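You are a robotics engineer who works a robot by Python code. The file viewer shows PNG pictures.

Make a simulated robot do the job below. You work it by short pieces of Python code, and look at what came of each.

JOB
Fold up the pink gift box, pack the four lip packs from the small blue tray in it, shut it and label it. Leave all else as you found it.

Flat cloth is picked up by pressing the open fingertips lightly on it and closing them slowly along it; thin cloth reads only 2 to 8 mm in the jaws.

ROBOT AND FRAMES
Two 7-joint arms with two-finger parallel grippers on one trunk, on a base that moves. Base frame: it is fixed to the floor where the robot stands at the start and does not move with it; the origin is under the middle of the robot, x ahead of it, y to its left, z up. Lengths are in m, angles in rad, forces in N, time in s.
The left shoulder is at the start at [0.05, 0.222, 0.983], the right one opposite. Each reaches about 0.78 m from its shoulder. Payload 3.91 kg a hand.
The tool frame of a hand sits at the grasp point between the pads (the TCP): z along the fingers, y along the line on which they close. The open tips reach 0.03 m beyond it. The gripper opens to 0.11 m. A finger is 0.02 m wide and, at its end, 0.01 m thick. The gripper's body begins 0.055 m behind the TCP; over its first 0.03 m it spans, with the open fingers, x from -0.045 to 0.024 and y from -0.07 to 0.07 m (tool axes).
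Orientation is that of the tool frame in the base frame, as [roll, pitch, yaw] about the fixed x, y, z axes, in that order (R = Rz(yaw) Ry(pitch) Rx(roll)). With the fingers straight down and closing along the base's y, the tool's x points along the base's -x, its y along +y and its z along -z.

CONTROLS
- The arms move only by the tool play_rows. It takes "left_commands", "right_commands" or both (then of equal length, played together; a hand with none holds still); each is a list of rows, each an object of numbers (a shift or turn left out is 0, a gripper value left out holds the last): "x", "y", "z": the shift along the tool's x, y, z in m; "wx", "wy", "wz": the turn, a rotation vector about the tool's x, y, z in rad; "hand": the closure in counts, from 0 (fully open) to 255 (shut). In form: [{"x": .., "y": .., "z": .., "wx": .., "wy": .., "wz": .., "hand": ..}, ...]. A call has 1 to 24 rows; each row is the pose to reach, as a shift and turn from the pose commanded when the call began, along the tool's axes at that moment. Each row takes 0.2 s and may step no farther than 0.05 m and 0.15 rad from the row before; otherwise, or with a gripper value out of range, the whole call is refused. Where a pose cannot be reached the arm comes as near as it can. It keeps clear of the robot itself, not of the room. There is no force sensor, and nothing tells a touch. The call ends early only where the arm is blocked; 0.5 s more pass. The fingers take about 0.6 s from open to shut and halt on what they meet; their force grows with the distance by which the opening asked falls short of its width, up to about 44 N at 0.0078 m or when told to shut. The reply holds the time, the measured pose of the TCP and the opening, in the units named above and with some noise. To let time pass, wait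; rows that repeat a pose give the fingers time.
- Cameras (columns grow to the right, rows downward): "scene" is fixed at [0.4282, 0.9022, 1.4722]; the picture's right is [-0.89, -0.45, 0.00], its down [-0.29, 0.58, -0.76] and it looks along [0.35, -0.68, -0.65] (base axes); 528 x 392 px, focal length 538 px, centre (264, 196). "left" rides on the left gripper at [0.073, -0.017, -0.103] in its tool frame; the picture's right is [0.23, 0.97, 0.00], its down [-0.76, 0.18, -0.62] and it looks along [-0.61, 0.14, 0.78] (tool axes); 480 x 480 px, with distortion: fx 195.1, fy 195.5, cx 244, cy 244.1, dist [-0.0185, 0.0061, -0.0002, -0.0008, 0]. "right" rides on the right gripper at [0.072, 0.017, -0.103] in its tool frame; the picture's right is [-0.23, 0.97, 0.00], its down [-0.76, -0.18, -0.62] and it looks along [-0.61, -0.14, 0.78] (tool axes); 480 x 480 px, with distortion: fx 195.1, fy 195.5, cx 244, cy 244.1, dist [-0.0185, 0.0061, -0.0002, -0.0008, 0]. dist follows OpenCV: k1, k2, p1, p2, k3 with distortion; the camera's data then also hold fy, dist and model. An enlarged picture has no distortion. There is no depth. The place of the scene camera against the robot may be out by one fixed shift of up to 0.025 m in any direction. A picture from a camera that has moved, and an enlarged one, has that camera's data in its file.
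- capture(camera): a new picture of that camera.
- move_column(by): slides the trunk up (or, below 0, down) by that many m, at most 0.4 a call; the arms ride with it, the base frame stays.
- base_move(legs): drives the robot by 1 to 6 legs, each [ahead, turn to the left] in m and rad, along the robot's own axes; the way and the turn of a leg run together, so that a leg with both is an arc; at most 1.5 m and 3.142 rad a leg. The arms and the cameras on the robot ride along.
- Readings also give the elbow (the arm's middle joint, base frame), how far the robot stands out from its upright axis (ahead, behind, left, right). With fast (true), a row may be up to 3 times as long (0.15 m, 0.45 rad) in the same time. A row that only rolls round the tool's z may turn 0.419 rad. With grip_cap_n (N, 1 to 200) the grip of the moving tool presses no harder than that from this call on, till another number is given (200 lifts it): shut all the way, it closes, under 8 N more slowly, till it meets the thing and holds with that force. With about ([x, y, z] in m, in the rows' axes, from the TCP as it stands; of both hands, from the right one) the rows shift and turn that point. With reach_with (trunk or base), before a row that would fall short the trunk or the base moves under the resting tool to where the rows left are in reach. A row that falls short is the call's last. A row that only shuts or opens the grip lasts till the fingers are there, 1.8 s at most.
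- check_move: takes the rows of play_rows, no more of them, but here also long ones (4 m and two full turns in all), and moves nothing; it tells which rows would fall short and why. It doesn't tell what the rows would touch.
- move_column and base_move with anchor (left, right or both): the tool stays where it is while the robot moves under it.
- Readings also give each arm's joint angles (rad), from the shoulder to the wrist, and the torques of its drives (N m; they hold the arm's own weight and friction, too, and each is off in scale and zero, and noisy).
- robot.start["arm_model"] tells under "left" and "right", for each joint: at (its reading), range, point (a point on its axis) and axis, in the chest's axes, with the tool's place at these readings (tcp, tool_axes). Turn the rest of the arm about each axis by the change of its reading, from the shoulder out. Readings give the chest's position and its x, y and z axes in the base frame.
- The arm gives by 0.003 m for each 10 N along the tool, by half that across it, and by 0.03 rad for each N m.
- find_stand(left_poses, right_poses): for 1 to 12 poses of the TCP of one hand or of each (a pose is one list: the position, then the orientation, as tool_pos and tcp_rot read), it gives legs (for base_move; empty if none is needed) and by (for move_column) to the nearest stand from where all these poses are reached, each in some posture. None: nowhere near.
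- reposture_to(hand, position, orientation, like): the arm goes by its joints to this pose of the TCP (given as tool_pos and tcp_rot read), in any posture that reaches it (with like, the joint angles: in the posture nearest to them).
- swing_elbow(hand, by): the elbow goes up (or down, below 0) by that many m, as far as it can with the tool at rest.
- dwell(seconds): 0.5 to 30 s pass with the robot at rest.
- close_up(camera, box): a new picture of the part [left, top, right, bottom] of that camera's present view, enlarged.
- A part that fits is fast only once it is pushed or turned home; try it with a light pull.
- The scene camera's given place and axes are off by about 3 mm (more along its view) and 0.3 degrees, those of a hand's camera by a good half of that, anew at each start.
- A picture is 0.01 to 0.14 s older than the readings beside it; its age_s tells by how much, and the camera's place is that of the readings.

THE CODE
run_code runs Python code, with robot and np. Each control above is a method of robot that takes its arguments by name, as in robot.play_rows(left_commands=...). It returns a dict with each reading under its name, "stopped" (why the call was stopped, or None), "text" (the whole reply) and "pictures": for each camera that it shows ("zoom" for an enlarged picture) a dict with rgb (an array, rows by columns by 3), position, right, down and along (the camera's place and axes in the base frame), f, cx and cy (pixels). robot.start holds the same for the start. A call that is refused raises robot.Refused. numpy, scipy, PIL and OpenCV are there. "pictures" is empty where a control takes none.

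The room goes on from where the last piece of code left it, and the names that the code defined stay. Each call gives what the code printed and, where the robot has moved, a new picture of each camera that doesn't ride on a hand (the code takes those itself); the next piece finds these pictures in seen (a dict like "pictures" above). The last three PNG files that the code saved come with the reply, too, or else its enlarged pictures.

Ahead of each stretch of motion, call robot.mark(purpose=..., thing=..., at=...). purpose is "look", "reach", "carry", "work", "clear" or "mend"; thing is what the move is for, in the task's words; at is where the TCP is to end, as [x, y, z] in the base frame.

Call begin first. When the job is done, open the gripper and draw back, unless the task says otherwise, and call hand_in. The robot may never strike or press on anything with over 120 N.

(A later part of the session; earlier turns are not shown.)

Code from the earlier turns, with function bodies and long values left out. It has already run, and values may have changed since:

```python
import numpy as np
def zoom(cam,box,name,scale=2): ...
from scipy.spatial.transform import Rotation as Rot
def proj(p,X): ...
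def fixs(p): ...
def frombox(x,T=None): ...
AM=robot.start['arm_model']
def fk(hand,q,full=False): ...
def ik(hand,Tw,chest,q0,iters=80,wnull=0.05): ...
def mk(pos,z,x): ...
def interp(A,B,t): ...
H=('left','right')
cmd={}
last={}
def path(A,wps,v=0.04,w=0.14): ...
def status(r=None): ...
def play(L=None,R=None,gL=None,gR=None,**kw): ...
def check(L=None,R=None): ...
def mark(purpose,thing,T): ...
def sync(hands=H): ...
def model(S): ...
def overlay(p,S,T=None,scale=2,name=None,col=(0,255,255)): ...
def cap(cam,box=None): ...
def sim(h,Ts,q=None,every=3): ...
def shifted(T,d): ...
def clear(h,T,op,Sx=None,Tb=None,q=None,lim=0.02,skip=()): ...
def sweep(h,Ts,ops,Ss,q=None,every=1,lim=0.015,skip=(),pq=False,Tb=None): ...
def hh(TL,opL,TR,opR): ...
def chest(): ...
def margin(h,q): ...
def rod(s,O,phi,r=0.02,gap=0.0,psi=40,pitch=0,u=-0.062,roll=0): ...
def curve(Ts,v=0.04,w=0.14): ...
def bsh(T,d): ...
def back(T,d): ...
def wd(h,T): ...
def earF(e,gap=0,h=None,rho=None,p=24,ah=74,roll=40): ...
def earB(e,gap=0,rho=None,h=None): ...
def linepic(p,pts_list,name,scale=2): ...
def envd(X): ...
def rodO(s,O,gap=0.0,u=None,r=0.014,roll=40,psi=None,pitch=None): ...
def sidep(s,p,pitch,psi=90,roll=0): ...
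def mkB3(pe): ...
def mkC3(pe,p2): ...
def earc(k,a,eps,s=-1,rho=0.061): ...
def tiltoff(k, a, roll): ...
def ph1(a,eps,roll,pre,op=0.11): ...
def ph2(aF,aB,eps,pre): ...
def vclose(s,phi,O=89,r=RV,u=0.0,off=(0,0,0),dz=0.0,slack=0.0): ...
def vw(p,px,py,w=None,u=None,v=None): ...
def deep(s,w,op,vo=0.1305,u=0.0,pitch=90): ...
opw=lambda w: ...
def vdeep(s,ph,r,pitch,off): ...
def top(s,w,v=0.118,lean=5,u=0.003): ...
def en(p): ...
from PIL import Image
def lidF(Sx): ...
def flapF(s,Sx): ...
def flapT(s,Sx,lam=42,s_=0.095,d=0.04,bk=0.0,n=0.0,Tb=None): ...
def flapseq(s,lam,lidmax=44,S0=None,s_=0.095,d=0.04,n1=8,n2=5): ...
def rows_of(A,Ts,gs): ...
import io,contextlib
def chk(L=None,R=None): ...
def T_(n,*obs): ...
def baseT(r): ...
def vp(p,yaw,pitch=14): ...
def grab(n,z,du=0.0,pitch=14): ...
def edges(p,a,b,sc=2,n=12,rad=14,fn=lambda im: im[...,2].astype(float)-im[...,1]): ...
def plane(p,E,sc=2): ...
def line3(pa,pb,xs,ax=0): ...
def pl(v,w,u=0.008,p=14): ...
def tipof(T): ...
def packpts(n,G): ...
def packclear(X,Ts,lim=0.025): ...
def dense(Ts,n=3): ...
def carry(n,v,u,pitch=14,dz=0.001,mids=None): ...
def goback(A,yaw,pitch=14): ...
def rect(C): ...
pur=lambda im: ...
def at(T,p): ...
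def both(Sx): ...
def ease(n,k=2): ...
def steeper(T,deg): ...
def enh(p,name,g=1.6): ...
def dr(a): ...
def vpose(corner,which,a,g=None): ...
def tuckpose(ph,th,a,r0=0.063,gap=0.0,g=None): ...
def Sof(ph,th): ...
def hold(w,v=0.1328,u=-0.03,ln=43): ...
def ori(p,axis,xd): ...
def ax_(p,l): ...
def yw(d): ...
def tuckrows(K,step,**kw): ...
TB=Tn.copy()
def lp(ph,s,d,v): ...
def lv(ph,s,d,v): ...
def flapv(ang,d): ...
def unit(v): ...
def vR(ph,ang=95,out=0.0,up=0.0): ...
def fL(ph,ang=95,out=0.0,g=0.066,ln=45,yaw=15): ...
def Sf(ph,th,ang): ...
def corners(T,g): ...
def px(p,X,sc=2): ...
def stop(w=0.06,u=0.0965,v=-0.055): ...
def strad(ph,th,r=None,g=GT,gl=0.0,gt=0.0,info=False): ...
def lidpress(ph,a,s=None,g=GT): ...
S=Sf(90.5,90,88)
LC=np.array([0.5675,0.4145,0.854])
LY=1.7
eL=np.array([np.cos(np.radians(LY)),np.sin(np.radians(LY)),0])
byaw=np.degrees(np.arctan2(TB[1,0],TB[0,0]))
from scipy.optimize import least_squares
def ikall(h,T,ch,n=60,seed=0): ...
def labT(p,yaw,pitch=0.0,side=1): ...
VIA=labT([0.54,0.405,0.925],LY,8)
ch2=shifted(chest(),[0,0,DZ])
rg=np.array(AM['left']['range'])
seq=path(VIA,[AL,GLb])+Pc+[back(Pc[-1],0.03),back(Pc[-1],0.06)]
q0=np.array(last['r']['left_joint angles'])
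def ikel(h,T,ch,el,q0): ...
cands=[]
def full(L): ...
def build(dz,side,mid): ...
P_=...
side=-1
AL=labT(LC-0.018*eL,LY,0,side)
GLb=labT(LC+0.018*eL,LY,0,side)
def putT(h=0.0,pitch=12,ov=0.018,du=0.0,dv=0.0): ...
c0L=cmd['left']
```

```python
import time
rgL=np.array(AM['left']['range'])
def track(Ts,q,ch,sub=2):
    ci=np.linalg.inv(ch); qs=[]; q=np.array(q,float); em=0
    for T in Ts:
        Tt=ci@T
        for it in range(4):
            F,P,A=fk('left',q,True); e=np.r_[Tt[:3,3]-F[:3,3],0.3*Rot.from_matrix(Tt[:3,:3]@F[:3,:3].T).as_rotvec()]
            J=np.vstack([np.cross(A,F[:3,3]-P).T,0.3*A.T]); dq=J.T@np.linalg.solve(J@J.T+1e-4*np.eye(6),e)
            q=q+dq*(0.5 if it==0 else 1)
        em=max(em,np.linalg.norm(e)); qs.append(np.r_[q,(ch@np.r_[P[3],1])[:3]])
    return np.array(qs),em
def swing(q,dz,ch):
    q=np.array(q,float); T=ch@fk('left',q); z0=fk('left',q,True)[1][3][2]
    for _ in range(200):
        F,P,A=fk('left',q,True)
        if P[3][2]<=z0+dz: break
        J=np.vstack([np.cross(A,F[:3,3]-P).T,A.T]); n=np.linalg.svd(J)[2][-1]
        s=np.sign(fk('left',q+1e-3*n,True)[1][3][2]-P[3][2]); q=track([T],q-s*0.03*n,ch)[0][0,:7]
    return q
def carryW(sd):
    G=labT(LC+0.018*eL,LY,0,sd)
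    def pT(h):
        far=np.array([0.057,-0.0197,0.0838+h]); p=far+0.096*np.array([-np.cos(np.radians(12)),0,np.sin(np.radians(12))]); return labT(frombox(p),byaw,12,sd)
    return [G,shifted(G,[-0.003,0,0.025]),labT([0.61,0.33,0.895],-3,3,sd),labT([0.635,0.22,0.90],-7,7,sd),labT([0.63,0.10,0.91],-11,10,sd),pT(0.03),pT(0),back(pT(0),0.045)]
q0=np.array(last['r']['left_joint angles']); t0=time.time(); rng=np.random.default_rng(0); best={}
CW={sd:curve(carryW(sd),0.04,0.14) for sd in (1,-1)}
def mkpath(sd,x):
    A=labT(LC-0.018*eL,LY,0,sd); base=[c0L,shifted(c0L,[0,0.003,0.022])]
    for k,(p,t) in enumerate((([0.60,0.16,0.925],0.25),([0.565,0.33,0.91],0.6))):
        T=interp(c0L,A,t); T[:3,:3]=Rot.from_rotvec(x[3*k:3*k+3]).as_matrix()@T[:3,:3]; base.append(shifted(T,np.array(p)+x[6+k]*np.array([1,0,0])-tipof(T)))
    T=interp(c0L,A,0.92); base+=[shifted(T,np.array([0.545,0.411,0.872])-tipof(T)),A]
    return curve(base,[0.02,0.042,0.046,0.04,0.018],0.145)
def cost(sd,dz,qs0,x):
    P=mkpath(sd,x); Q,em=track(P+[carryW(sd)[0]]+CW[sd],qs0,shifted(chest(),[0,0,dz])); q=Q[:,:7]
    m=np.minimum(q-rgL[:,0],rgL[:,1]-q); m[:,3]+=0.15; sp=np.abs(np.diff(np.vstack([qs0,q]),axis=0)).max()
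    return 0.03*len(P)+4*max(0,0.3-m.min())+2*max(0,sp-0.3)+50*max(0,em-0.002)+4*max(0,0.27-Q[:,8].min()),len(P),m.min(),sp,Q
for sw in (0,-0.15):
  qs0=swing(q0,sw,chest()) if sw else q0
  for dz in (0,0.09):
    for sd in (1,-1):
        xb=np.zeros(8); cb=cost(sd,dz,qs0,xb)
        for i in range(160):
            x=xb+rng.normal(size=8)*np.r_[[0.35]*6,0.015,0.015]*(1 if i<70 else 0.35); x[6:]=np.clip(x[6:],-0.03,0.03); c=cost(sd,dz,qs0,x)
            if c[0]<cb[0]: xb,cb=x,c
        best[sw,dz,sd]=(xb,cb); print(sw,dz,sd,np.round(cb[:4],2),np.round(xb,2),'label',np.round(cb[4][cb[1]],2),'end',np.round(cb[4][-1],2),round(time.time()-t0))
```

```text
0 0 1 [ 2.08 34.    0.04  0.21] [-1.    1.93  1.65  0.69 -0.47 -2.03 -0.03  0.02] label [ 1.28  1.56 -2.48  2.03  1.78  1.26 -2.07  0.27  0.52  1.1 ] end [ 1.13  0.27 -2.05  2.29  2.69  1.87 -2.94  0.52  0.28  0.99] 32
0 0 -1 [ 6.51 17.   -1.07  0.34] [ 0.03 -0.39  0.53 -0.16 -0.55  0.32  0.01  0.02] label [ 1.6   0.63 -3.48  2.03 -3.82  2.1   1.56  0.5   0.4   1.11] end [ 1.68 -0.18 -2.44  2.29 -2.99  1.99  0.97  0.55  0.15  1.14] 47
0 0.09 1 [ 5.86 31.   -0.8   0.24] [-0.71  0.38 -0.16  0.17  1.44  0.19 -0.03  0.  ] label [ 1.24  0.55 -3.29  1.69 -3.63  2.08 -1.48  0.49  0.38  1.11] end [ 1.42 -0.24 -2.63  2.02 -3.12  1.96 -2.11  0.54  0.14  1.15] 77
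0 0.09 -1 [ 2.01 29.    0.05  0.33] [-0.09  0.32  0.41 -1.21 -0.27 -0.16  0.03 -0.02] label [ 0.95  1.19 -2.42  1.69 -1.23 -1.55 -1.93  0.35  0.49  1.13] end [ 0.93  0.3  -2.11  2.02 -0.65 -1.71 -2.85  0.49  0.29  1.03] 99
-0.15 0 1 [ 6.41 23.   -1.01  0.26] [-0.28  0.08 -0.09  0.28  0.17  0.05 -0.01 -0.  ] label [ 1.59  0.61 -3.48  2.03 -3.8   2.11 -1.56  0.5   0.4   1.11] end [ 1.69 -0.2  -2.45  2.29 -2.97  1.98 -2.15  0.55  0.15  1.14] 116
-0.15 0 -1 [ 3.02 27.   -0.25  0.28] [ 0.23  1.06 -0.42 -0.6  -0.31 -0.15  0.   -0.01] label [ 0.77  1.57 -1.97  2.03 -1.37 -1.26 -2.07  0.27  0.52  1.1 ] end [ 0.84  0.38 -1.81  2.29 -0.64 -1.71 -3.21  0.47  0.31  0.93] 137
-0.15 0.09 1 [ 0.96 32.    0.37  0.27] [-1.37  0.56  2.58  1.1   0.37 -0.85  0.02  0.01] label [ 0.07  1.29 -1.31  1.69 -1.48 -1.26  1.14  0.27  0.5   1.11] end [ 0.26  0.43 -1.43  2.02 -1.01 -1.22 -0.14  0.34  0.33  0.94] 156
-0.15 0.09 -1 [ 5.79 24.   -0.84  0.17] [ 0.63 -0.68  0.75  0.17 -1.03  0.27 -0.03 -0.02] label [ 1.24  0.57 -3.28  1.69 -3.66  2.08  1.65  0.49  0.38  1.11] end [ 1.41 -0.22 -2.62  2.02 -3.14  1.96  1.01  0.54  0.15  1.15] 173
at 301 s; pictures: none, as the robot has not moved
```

```python
def jpath(qa,qb,ch,n=14): return [ch@fk('left',qa+(qb-qa)*t) for t in np.linspace(0,1,n)]
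for DZ in (0.09,0.115):
  ch2=shifted(chest(),[0,0,DZ]); TR=shifted(cmd['right'],[0,0,DZ])
  for zv,pv in ((0.93,10),(0.96,20),(0.93,30)):
    V=labT([0.545,0.405,zv],LY,pv,1)
    for q1 in (0.1,0.7):
        qv,em=track([V]*6,np.array([q1,1.4,-1.3-q1,2.0,-1.4,-1.2,1.05]),ch2); qv=qv[-1,:7]
        Ts=jpath(q0,qv,ch2); w={}
        for T in Ts:
            for k,d in clear('left',T,0.07,S,None,None,0.06).items(): w[k.split(':')[1]]=min(w.get(k.split(':')[1],99),round(d*1000))
        Q,em=track(path(V,[labT(LC-0.018*eL,LY,0,1),carryW(1)[0]])+CW[1],qv,ch2); q=Q[:,:7]; m=np.minimum(q-rgL[:,0],rgL[:,1]-q)
        lo=min(Ts[0][2,3],Ts[-1][2,3])
        print(DZ,zv,pv,np.round(qv,2),'sink',round(lo-min(T[2,3] for T in Ts),3),{k:v for k,v in w.items() if k in ('lid','printer','table','oL')},'hh',round(min(hh(T,0.07,TR,0.066) for T in Ts),3),'margin',round(m.min(),2),'sp',round(np.abs(np.diff(q,axis=0)).max(),2),'end',np.round(Q[-1],2))
```

```text
0.09 0.93 10 [ 0.09  1.67 -1.4   2.17 -1.31 -1.22  1.03] sink 0.063 {'lid': 0, 'oL': 0, 'table': 38, 'printer': 8} hh 0.031 margin 0.37 sp 0.16 end [ 0.31  0.43 -1.48  2.02 -0.99 -1.26 -0.12  0.35  0.33  0.95]
0.09 0.93 10 [ 0.72  1.68 -1.99  2.17 -1.34 -1.15  1.01] sink 0.052 {'lid': 0, 'oL': 0, 'table': 49, 'printer': 11} hh 0.026 margin 0.37 sp 0.16 end [ 0.71  0.39 -1.89  2.02 -0.8  -1.56  0.12  0.44  0.32  0.99]
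0.09 0.96 20 [ 0.14  1.89 -1.35  2.35 -1.13 -1.    1.  ] sink 0.07 {'lid': 0, 'oL': 2, 'printer': 38} hh 0.032 margin 0.33 sp 0.24 end [ 0.32  0.43 -1.49  2.02 -0.99 -1.27 -0.11  0.35  0.33  0.95]
0.09 0.96 20 [ 0.81  1.91 -1.89  2.35 -1.14 -0.8   0.88] sink 0.053 {'lid': 6, 'oL': 2, 'printer': 41} hh 0.028 margin 0.33 sp 0.26 end [ 0.76  0.37 -1.94  2.02 -0.77 -1.6   0.16  0.45  0.31  1.  ]
0.09 0.93 30 [ 0.17  1.89 -1.31  2.34 -0.93 -0.81  0.89] sink 0.046 {'lid': 2, 'oL': 8, 'printer': 28} hh 0.032 margin 0.28 sp 0.19 end [ 0.33  0.43 -1.5   2.02 -0.98 -1.28 -0.1   0.35  0.33  0.95]
0.09 0.93 30 [ 0.82  1.89 -1.83  2.34 -0.87 -0.64  0.69] sink 0.027 {'lid': 13, 'oL': 9, 'printer': 27} hh 0.029 margin 0.28 sp 0.24 end [ 0.77  0.37 -1.95  2.02 -0.76 -1.6   0.17  0.45  0.31  1.  ]
0.115 0.93 10 [ 0.08  1.59 -1.41  2.09 -1.33 -1.22  1.03] sink 0.053 {'lid': 0, 'oL': 0, 'table': 49, 'printer': 8} hh 0.029 margin 0.46 sp 0.17 end [ 0.28  0.43 -1.48  1.94 -1.04 -1.22 -0.04  0.34  0.33  0.97]
0.115 0.93 10 [ 0.69  1.59 -2.01  2.09 -1.33 -1.21  1.03] sink 0.043 {'lid': 0, 'oL': 0, 'table': 57, 'printer': 14} hh 0.023 margin 0.45 sp 0.17 end [ 0.67  0.38 -1.9   1.94 -0.84 -1.52  0.18  0.43  0.31  1.01]
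0.115 0.96 20 [ 0.13  1.8  -1.37  2.28 -1.15 -1.02  0.98] sink 0.059 {'lid': 7, 'oL': 12, 'printer': 39} hh 0.032 margin 0.41 sp 0.26 end [ 0.29  0.43 -1.49  1.94 -1.04 -1.23 -0.04  0.34  0.33  0.97]
0.115 0.96 20 [ 0.79  1.82 -1.93  2.28 -1.17 -0.88  0.9 ] sink 0.045 {'lid': 15, 'oL': 10, 'printer': 42} hh 0.028 margin 0.41 sp 0.26 end [ 0.71  0.37 -1.94  1.94 -0.82 -1.55  0.2   0.44  0.31  1.02]
0.115 0.93 30 [ 0.16  1.8  -1.33  2.28 -0.96 -0.83  0.87] sink 0.038 {'lid': 12, 'oL': 16, 'printer': 28} hh 0.032 margin 0.36 sp 0.2 end [ 0.3   0.43 -1.5   1.94 -1.03 -1.23 -0.04  0.34  0.33  0.97]
0.115 0.93 30 [ 0.81  1.81 -1.89  2.28 -0.93 -0.7   0.74] sink 0.022 {'lid': 20, 'oL': 18, 'printer': 28} hh 0.029 margin 0.36 sp 0.24 end [ 0.71  0.37 -1.94  1.94 -0.81 -1.55  0.21  0.44  0.31  1.02]
at 301 s; pictures: none, as the robot has not moved
```

```python
status()
```

```text
left tcp(box) [-0.0535  0.0158  0.1156] err mm [ 0.2 -1.2  2.6] rot err 0.009 grip 0.0695 q [ 1.86  0.2  -2.03  1.66 -1.24  1.19 -0.52] elbow [0.5445, 0.2622, 1.1981]
right tcp(box) [ 0.0956 -0.0453  0.0916] err mm [-0.9 -0.3  1.6] rot err 0.005 grip 0.0659 q [ 1.74  0.23 -2.09  1.18 -1.22  1.2   1.1 ] elbow [0.5491, -0.272, 1.1604]
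t 300.7 chest [0.2097, -0.0007, 1.1223] stopped None
at 301 s; pictures: none, as the robot has not moved
```

```python
p=cap('scene'); Image.fromarray(p['rgb']).resize((1056,784),Image.LANCZOS).save('s.png')
print(proj(p,LC) if 'proj' in globals() else '')
pl=cap('left'); Image.fromarray(pl['rgb']).resize((960,960),Image.LANCZOS).save('l.png')
pr=cap('right'); Image.fromarray(pr['rgb']).resize((960,960),Image.LANCZOS).save('r.png')
```

```text
[[331.6867 307.8494]]
at 301 s; pictures: s.png, l.png, r.png
```

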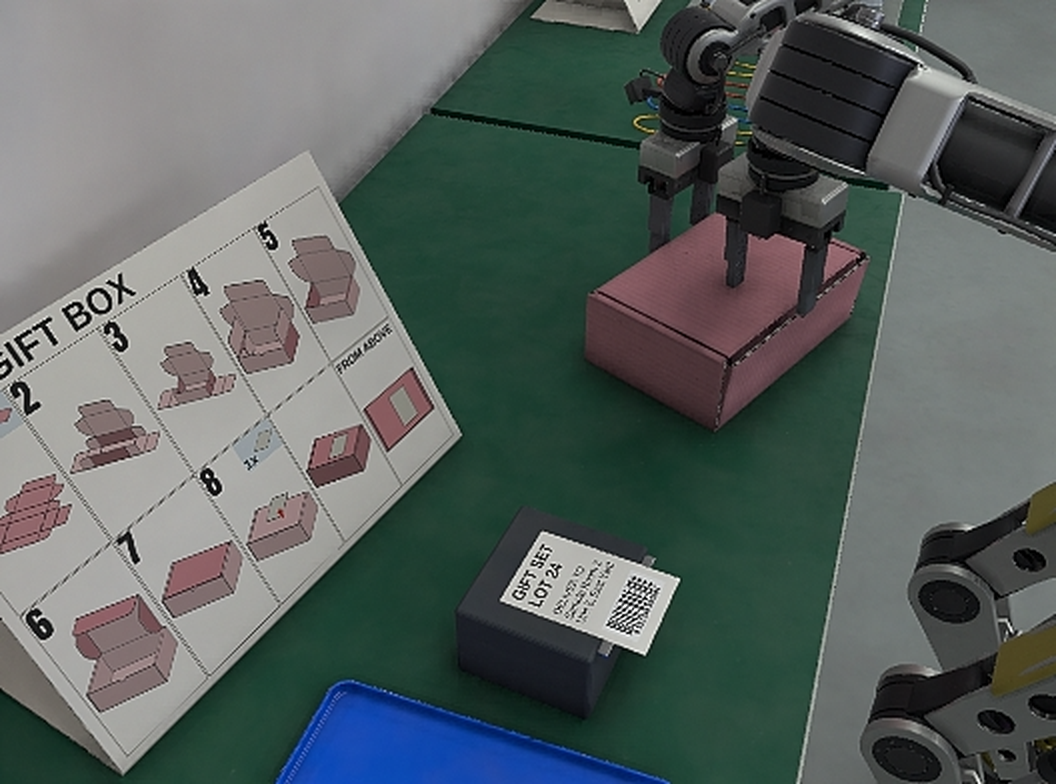

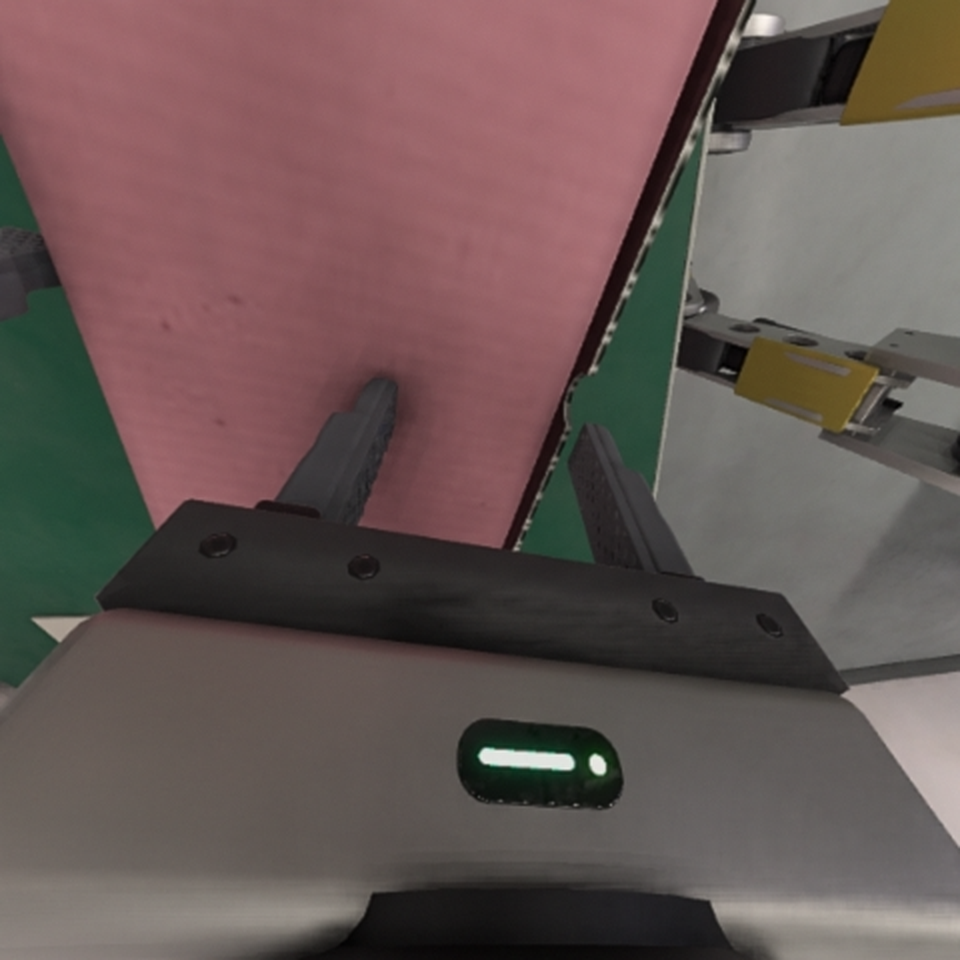

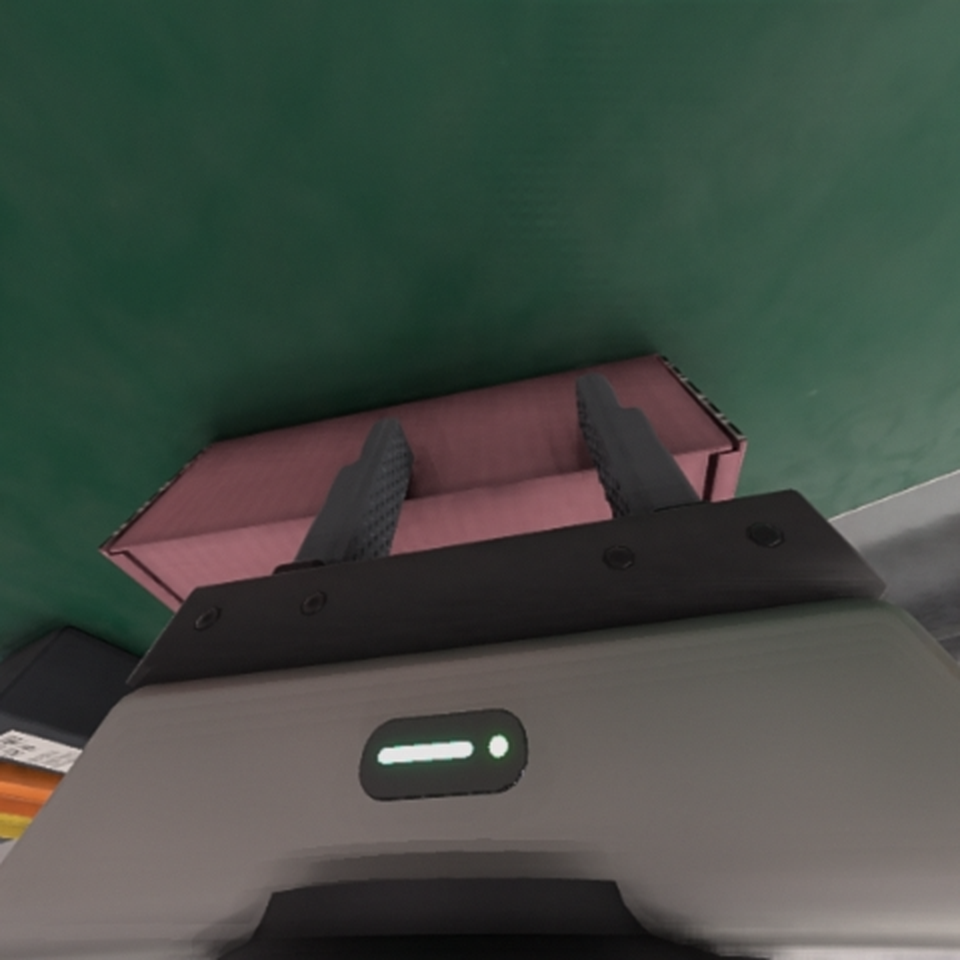

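```python
c0=np.array(last['r']['chest position'])
mark('clear','pink gift box',shifted(cmd['left'],[0,0,0.115]))
r=robot.move_column(by=0.115); last['r']=r
print(r['text'][:400])
d=np.array(r['chest position'])-c0; print(d)
for h in H: cmd[h]=shifted(cmd[h],[0,0,d[2]])
status()
p=fixs(zoom('scene',[270,80,460,230],'z.png',2))
overlay(p,S,TB,name='ov.png')
pl=cap('left'); Image.fromarray(pl['rgb']).resize((960,960),Image.LANCZOS).save('l.png')
```

```text
time_s: 302.9
left_tool_pos: [0.6163, 0.0132, 1.0104]
left_tcp_rot: [3.071, 0.001, -1.83]
left_grip_width: 0.0695
left_joint angles: [1.857, 0.202, -2.032, 1.649, -1.232, 1.199, -0.529]
left_joint torques: [10.56, 1.37, 6.67, -0.37, 0.19, 0.15, 0.01]
left_elbow: [0.5443, 0.2599, 1.3095]
right_tool_pos: [0.7451, -0.0839, 0.9886]
right_tcp_rot: [3.141, 0.002, -0.256]
right_grip_width: 0.0659
right_j
[0.0008 0.001  0.1136]
left tcp(box) [-0.054   0.0168  0.2274] err mm [-0.3 -0.2  0.8] rot err 0.002 grip 0.0695 q [ 1.86  0.2  -2.03  1.65 -1.23  1.2  -0.53] elbow [0.5443, 0.2599, 1.3095]
right tcp(box) [ 0.0955 -0.0438  0.2056] err mm [-1.   1.2  2. ] rot err 0.005 grip 0.0659 q [ 1.75  0.22 -2.1   1.18 -1.2   1.2   1.09] elbow [0.5487, -0.2733, 1.2751]
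t 302.9 chest [0.2105, 0.0003, 1.2359] stopped None
at 303 s; pictures: scene, z.png, ov.png, l.png
```

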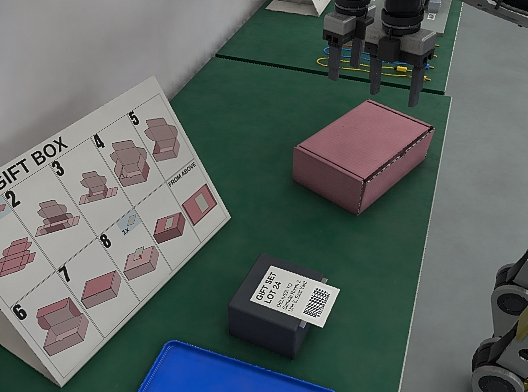

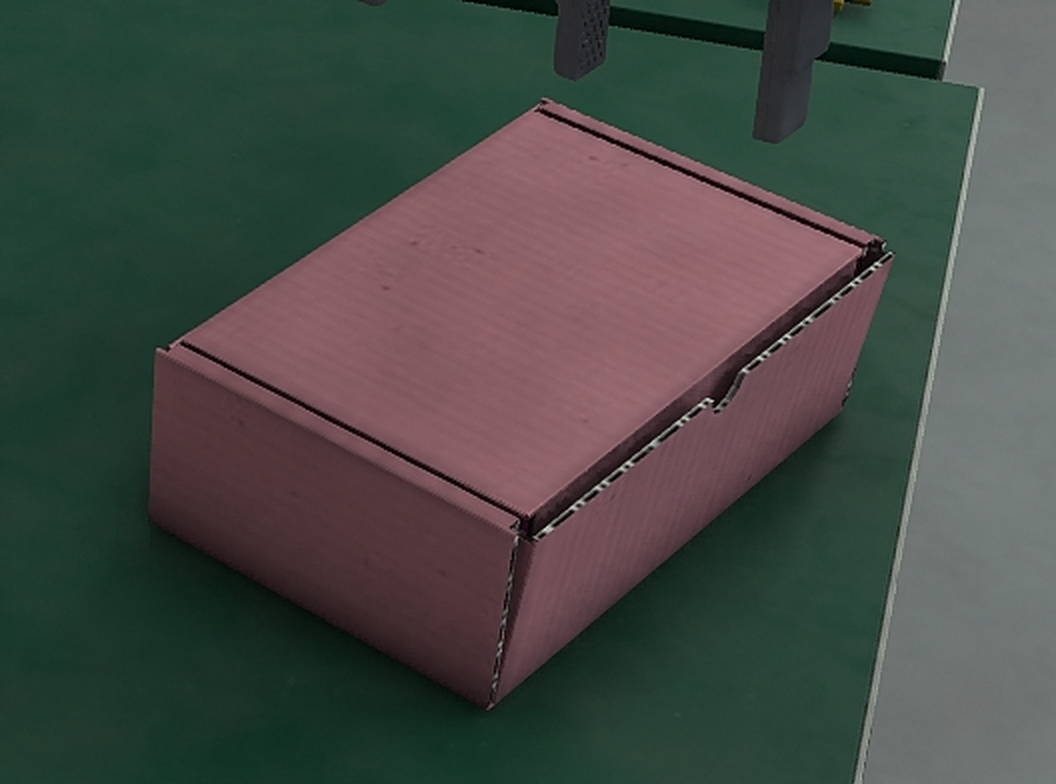

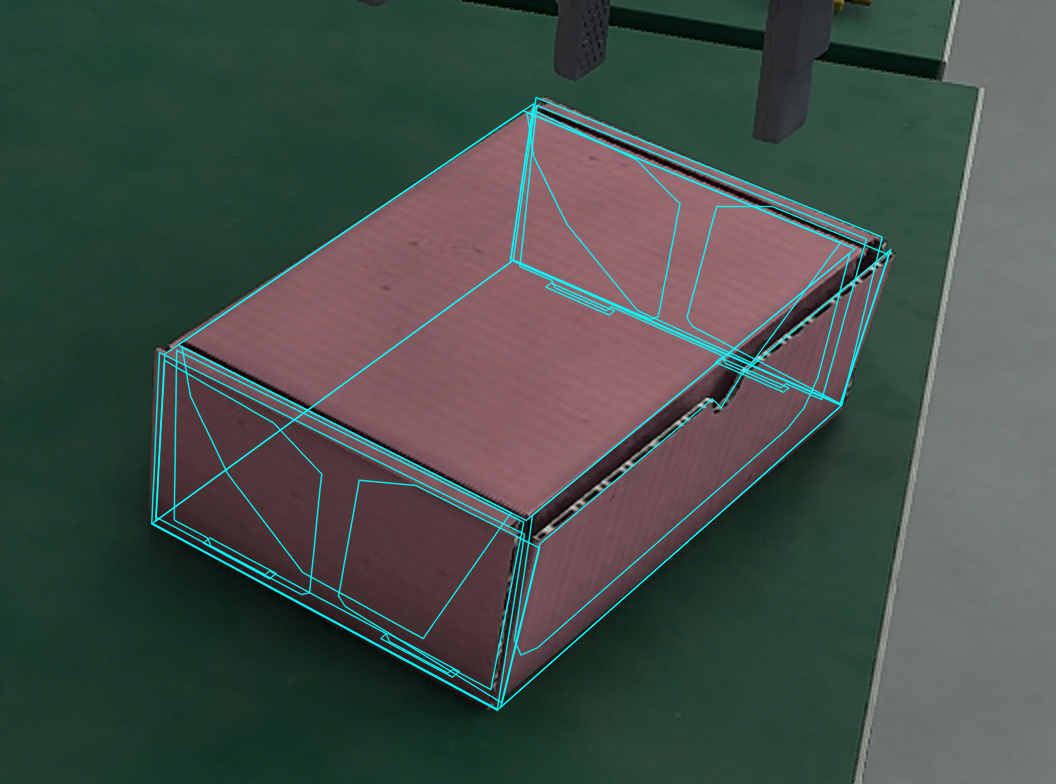

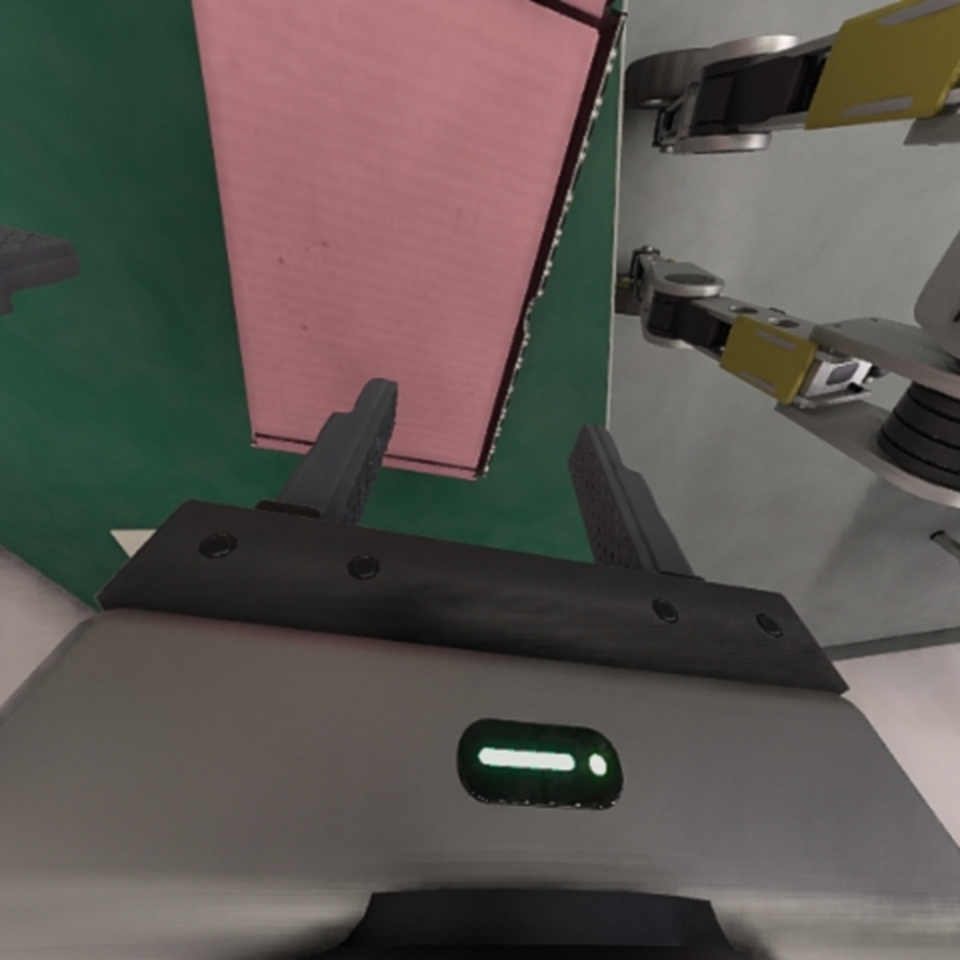

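```python
sync()
side=1
ch=chest(); qa=np.array(last['r']['left_joint angles'])
rg=np.array(AM['left']['range']); print(np.round(rg,2))
def trial(V,like,verbose=True,n=24):
    qb,err,P=ik('left',V,ch,like,80)
    Ts=jpath(qa,qb,ch,n); worst={}
    hmin=1
    for i,(T,t) in enumerate(zip(Ts,np.linspace(0,1,n))):
        q=qa+(qb-qa)*t
        c=clear('left',T,0.0695,S,TB,q,0.06)
        for k,d in c.items():
            if k not in worst or d<worst[k][0]: worst[k]=(d,i)
        if i>0: hmin=min(hmin,hh(T,0.0695,cmd['right'],0.066))
    X=np.array([T[:3,3] for T in Ts])
    print('qb',np.round(qb,2),'err',np.round(err,4),'minz',X[:,2].min().round(3),'len',np.linalg.norm(np.diff(X,axis=0),axis=1).sum().round(3),'hh',round(hmin,3))
    print('   ',{k:(round(d*1000),i) for k,(d,i) in sorted(worst.items(),key=lambda kv:kv[1][0])[:6]})
    if verbose:
        for T in Ts[::3]+[Ts[-1]]: print('     ',np.round(T[:3,3],3),np.round(T[:3,2],2),np.round(T[:3,0],2))
    return qb
like=[0.81,1.81,-1.89,2.28,-0.93,-0.7,0.74]
for p_,pt in [([0.545,0.405,0.93],30),([0.545,0.405,0.95],30),([0.545,0.405,0.96],35),([0.55,0.41,0.97],40)]:
    print(p_,pt); trial(labT(p_,LY,pt,1),like,verbose=(p_[2]==0.95))
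```

```text
[[-1.15  2.97]
 [-0.4   2.57]
 [-2.57  2.57]
 [ 0.03  2.51]
 [-2.86  2.86]
 [-2.01  2.01]
 [-3.    3.  ]]
[0.545, 0.405, 0.93] 30
qb [ 0.73  1.8  -1.82  2.28 -0.93 -0.72  0.76] err [0. 0.] minz 0.919 len 0.459 hh 0.029
    {'f-:oL': (11, 13), 'f-:front': (12, 13), 'f-:iL': (13, 13), 'f-:eFL': (14, 13), 'f-:lid': (17, 12), 'f-:tuck': (17, 12)}
[0.545, 0.405, 0.95] 30
qb [ 0.78  1.87 -1.81  2.34 -0.88 -0.67  0.71] err [0. 0.] minz 0.936 len 0.449 hh 0.029
    {'f-:oL': (25, 13), 'f-:front': (25, 13), 'f-:iL': (27, 13), 'f-:eFL': (28, 13), 'f-:lid': (30, 12), 'f-:tuck': (30, 12)}
      [0.617 0.013 1.012] [-0.07  0.02 -1.  ] [-0.26 -0.97 -0.  ]
      [0.603 0.019 0.982] [-0.17 -0.3  -0.94] [ 0.1  -0.95  0.29]
      [0.597 0.033 0.965] [-0.14 -0.57 -0.81] [ 0.49 -0.75  0.45]
      [0.597 0.062 0.954] [ 0.01 -0.75 -0.66] [ 0.81 -0.39  0.45]
      [0.6   0.111 0.946] [ 0.25 -0.8  -0.55] [0.94 0.05 0.34]
      [0.597 0.178 0.939] [ 0.5 -0.7 -0.5] [0.86 0.48 0.18]
      [0.581 0.26  0.937] [ 0.71 -0.49 -0.5 ] [0.59 0.8  0.06]
      [0.549 0.348 0.948] [ 0.84 -0.19 -0.51] [ 0.23  0.97 -0.  ]
      [0.519 0.404 0.965] [ 0.87  0.03 -0.5 ] [-0.03  1.    0.  ]
[0.545, 0.405, 0.96] 35
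qb [ 0.79  1.93 -1.71  2.38 -0.62 -0.55  0.52] err [0. 0.] minz 0.958 len 0.441 hh 0.029
    {'f-:oL': (47, 13), 'f-:iL': (48, 13), 'f-:front': (48, 13), 'f-:eFL': (51, 13), 'f-:lid': (52, 12), 'f-:tuck': (52, 12)}
[0.55, 0.41, 0.97] 40
qb [ 0.68  1.98 -1.5   2.39 -0.3  -0.46  0.32] err [0. 0.] minz 0.977 len 0.455 hh 0.029
    {}
at 303 s; pictures: none, as the robot has not moved
```

```python
V=labT([0.545,0.408,0.96],LY,35,1)
qb=trial(V,like,False)
PRE=labT(LC-0.018*eL,LY,0,1)
W=carryW(1)
rows=curve([V,labT([0.543,0.412,0.895],LY,14,1),PRE])+path(PRE,[W[0]])+curve(W[:7])+path(W[6],[W[7]])
qs,em=track(rows,qb,ch)
print(len(rows),em)
mg=np.minimum(qs[:,:7]-rg[:,0],rg[:,1]-qs[:,:7])
for i in range(0,len(rows),2): print(i,np.round(qs[i],2),mg[i].min().round(2),round(wd('left',rows[i]),3))
```

```text
qb [ 0.79  1.94 -1.71  2.37 -0.63 -0.54  0.53] err [0. 0.] minz 0.957 len 0.444 hh 0.029
    {'f-:oL': (46, 13), 'f-:front': (47, 13), 'f-:iL': (47, 13), 'f-:eFL': (50, 13), 'f-:lid': (51, 12), 'f-:tuck': (51, 12)}
21 4.7692050670103045e-05
0 [ 0.89  1.84 -1.96  2.28 -1.   -0.7   0.78  0.21  0.51  1.27] 0.23 0.28
2 [ 0.84  1.53 -2.19  2.01 -1.3  -1.19  1.05  0.28  0.52  1.21] 0.38 0.348
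4 [ 0.67  1.19 -2.21  1.63 -1.31 -1.6   1.21  0.33  0.49  1.13] 0.35 0.43
6 [ 0.8   1.27 -2.19  1.73 -1.31 -1.46  1.17  0.33  0.5   1.16] 0.37 0.41
8 [ 0.86  1.2  -2.16  1.9  -1.24 -1.37  0.94  0.35  0.49  1.15] 0.41 0.373
10 [ 0.89  1.06 -2.11  1.98 -1.09 -1.34  0.74  0.38  0.47  1.13] 0.45 0.354
12 [ 0.89  0.89 -2.07  2.04 -0.95 -1.39  0.55  0.41  0.44  1.1 ] 0.47 0.34
14 [ 0.88  0.69 -2.01  2.05 -0.83 -1.45  0.39  0.44  0.4   1.08] 0.46 0.337
16 [ 0.85  0.41 -1.94  1.96 -0.71 -1.52  0.25  0.47  0.32  1.05] 0.49 0.36
18 [ 0.81  0.31 -1.95  1.82 -0.71 -1.48  0.28  0.46  0.3   1.03] 0.53 0.391
20 [ 0.76  0.34 -2.    1.94 -0.78 -1.59  0.24  0.45  0.31  1.02] 0.41 0.363
at 303 s; pictures: none, as the robot has not moved
```

```python
def rpy(T): return [float(a) for a in Rot.from_matrix(T[:3,:3]).as_euler('xyz')]
mark('reach','label',labT(LC+0.018*eL,LY,0,1))
try:
    r=robot.reposture_to(hand='left',position=[float(x) for x in V[:3,3]],orientation=rpy(V),like=[float(x) for x in qb]); last['r']=r
    print(r['text'][:200]); cmd['left']=V.copy(); status()
except robot.Refused as e: print('refused',e)
pl=cap('left'); Image.fromarray(pl['rgb']).resize((960,960),Image.LANCZOS).save('l.png')
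PL1=pl
```

```text
time_s: 306.7
left_tool_pos: [0.5207, 0.4073, 0.978]
left_tcp_rot: [2.186, 0.005, 1.605]
left_grip_width: 0.0695
left_joint angles: [0.817, 1.937, -1.737, 2.37, -0.62, -0.531, 0.522]
left_joint torque
left tcp(box) [-0.248   0.3729  0.195 ] err mm [0.2 0.1 0.8] rot err 0.008 grip 0.0695 q [ 0.82  1.94 -1.74  2.37 -0.62 -0.53  0.52] elbow [0.1907, 0.5067, 1.2941]
right tcp(box) [ 0.0953 -0.0438  0.2061] err mm [-0.2 -0.1  0.5] rot err 0.0 grip 0.0659 q [ 1.74  0.22 -2.11  1.18 -1.2   1.19  1.09] elbow [0.551, -0.2731, 1.278]
t 306.7 chest [0.21, 0.0009, 1.2376] stopped None
at 307 s; pictures: scene, l.png
```

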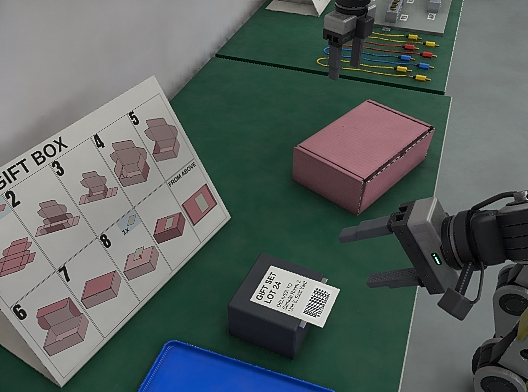

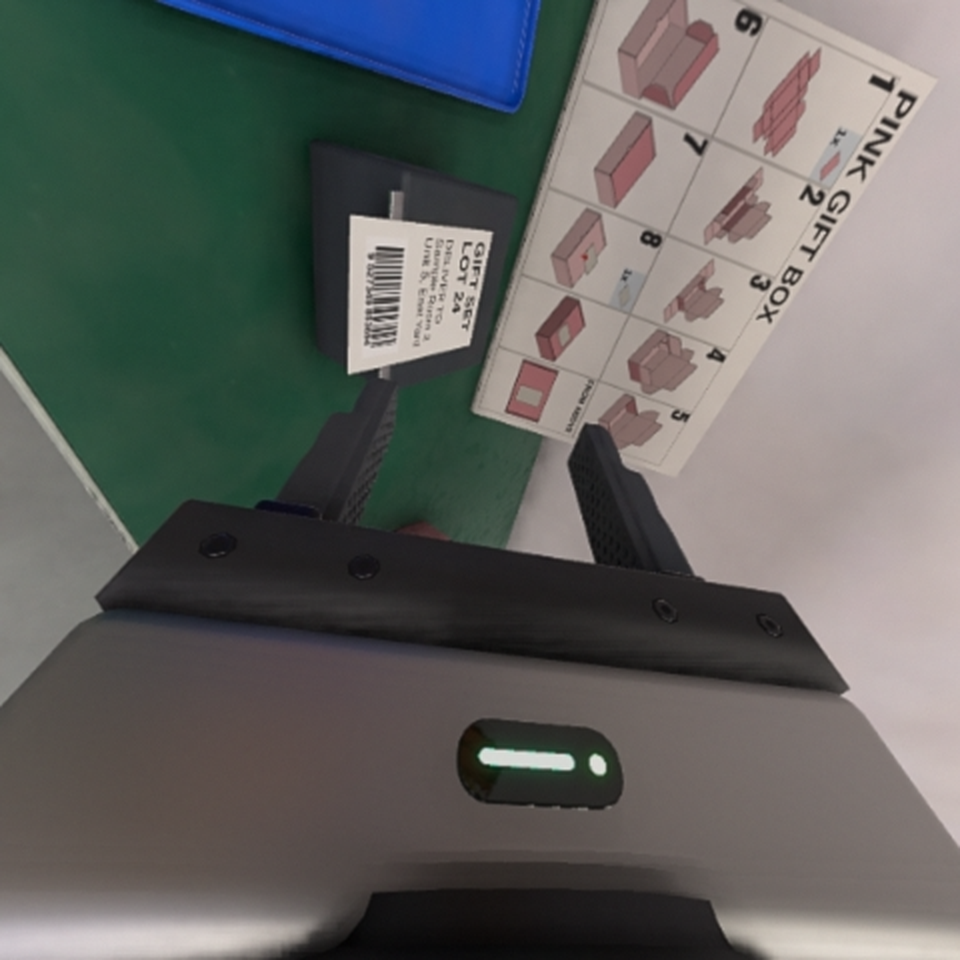

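```python
ZA=zoom('left',[160,90,260,200],'za.png',2)
ZB=zoom('left',[235,95,335,225],'zb.png',2)
ZS=fixs(zoom('scene',[235,245,355,345],'zs.png',2))
print(ZA['rgb'].shape,ZB['rgb'].shape,ZS['rgb'].shape)
```

```text
(480, 480, 3) (480, 480, 3) (392, 528, 3)
at 307 s; pictures: za.png, zb.png, zs.png
```

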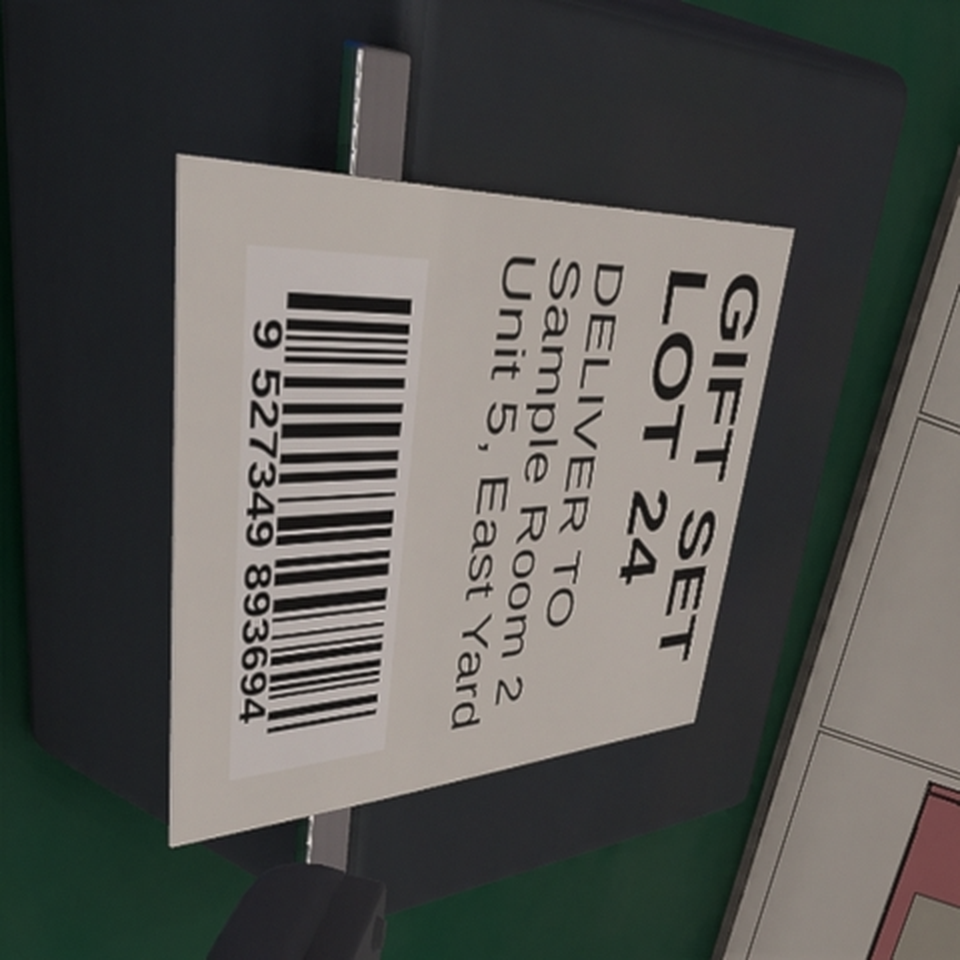

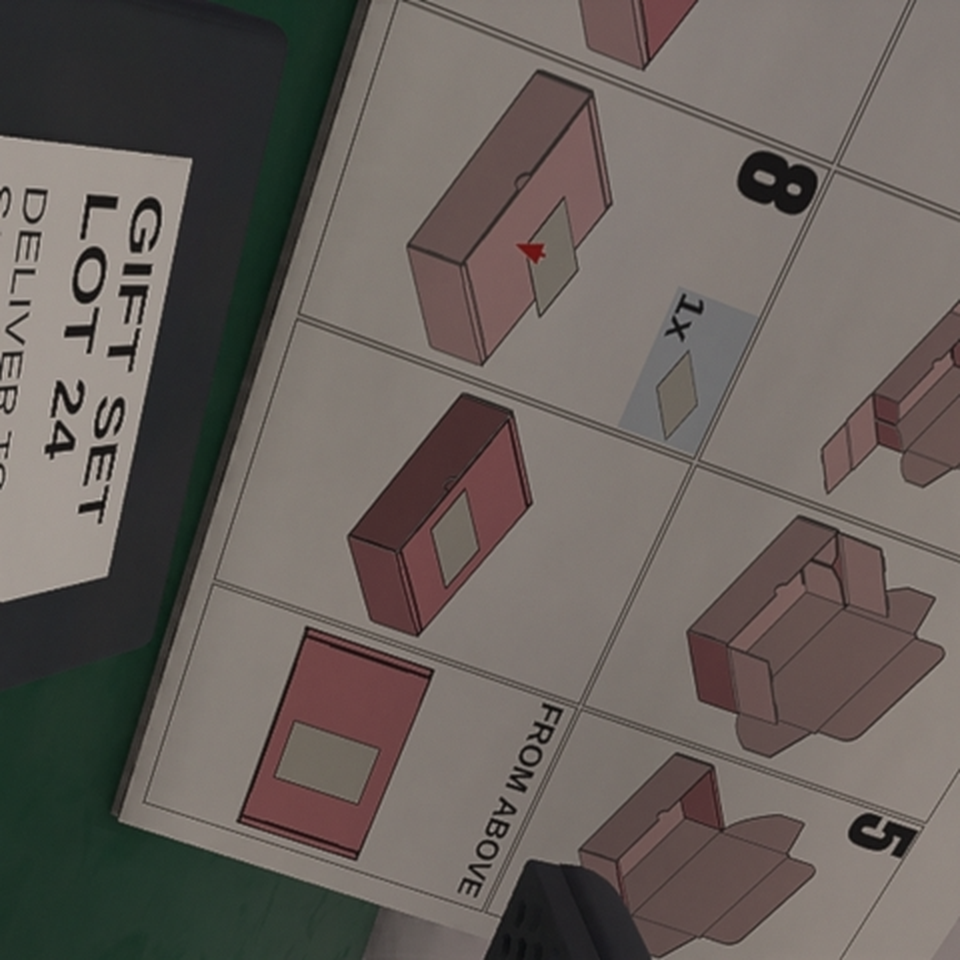

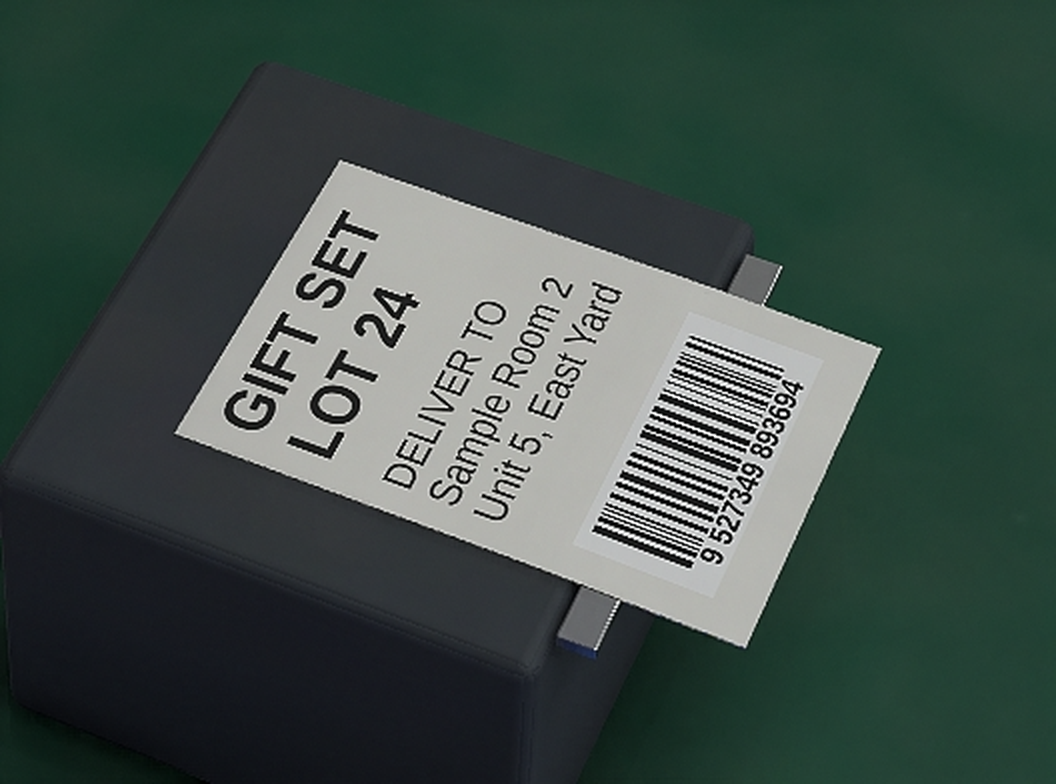

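```python
nl=T_('near left',(ZA,177,154),(ZS,747,648))
nr=T_('near right',(ZA,169,848),(ZS,881,349))
fl=T_('far left',(ZA,795,229),(ZS,175,433))
fr=T_('far right',(ZA,695,722),(ZS,340,160))
T_('bar left front',(ZA,360,45),(ZS,597,650))
print('len',np.linalg.norm(fl-nl),np.linalg.norm(fr-nr),'wid',np.linalg.norm(nl-nr),np.linalg.norm(fl-fr))
print('yaw',np.degrees(np.arctan2(*( (fl+fr-nl-nr)[[1,0]]))), (nl+nr)/2)
import cv2
src=np.float32([[306,627],[435,672],[357,860],[237,821]]) # front-left, back-left, back-right, front-right
dst=np.float32([[-0.084,0.13],[0.084,0.13],[0.084,-0.13],[-0.084,-0.13]])
Hm=cv2.getPerspectiveTransform(src,dst)
lab=cv2.perspectiveTransform(np.float32([[[295,720],[381,748],[358,805],[273,777]]]),Hm)[0]; print(lab,lab.mean(0))
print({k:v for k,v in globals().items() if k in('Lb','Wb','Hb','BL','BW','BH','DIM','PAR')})
M=model(S); print({k:(np.round(P.min(0),3),np.round(P.max(0),3)) for k,P in M.items() if k in('lid','oL','oR','front','back')})
```

```text
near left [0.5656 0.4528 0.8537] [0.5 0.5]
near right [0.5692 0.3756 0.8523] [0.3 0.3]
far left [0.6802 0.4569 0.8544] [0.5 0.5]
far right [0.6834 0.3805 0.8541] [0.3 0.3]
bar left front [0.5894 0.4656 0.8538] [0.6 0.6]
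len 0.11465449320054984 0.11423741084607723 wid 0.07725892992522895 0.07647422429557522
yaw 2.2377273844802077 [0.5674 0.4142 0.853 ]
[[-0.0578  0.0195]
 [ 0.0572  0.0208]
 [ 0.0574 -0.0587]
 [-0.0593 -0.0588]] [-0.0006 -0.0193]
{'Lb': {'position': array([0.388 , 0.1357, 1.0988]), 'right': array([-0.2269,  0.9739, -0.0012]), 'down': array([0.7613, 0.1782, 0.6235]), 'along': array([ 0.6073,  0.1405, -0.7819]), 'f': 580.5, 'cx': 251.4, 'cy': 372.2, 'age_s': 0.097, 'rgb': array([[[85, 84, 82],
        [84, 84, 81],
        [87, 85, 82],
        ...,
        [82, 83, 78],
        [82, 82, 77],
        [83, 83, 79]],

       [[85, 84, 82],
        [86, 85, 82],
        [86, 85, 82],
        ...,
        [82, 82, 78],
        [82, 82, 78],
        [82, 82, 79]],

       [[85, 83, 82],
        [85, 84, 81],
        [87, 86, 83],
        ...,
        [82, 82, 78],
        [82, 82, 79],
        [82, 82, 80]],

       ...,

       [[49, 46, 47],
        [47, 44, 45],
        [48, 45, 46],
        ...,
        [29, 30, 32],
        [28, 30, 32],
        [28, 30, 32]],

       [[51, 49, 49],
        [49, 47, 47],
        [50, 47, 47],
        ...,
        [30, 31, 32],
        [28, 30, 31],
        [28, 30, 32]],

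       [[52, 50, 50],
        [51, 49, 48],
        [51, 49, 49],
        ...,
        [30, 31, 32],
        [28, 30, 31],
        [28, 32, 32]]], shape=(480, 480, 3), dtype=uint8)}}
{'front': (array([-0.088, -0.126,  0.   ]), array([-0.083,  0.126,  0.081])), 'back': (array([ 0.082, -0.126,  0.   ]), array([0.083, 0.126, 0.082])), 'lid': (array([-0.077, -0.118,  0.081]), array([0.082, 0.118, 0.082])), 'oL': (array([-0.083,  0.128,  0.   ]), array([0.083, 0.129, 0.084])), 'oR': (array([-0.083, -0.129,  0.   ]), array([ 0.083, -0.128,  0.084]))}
at 307 s; pictures: none, as the robot has not moved
```

```python
LC=np.array([0.5672,0.4142,0.8532]); LY=2.1; eL=np.array([np.cos(np.radians(LY)),np.sin(np.radians(LY)),0])
PRE=labT(LC-0.012*eL,LY,2,1)
rows=curve([cmd['left'],labT([0.543,0.412,0.895],LY,16,1),labT([0.546,0.4135,0.862],LY,5,1),PRE],v=[0.04,0.03,0.012],w=0.12)
print(len(rows),chk(rows))
sweep('left',rows,[0.05]+[0.03]*(len(rows)-1),None,lim=0.025)
if 'every row' in chk(rows):
    mark('reach','label',labT(LC+0.017*eL,LY,2,1))
    play(rows,gL={0:0.03}); status()
    pl=cap('left'); Image.fromarray(pl['rgb']).resize((960,960),Image.LANCZOS).save('l.png')
    ZA2=zoom('left',[170,110,330,270],'za.png',2)
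    ZS2=fixs(zoom('scene',[270,250,390,350],'zs.png',2))
```

```text
6 every row is in reach
left 6 rows; q min [ 0.45  1.24 -2.02  1.66 -1.37 -1.46  0.76] max [ 0.87  1.83 -1.89  2.28 -0.97 -0.7   1.17] end [ 0.45  1.24 -1.89  1.66 -1.37 -1.46  1.17]
    {'body:table': (np.float64(13.2), 5), 'f+:printer': (np.float64(15.1), 5), 'f-:printer': (np.float64(15.4), 5)}
left tcp(box) [-0.2461  0.3789  0.072 ] err mm [-1.1 -0.4  0.8] rot err 0.004 grip 0.0306 q [ 0.62  1.23 -2.12  1.67 -1.32 -1.52  1.18] elbow [0.3217, 0.4969, 1.134]
right tcp(box) [ 0.0952 -0.045   0.2063] err mm [-0.3 -1.2  0.7] rot err 0.001 grip 0.0659 q [ 1.75  0.23 -2.1   1.18 -1.2   1.2   1.09] elbow [0.5489, -0.2737, 1.2784]
t 308.2 chest [0.2098, 0.0002, 1.2355] stopped None
at 308 s; pictures: scene, l.png, za.png, zs.png
```

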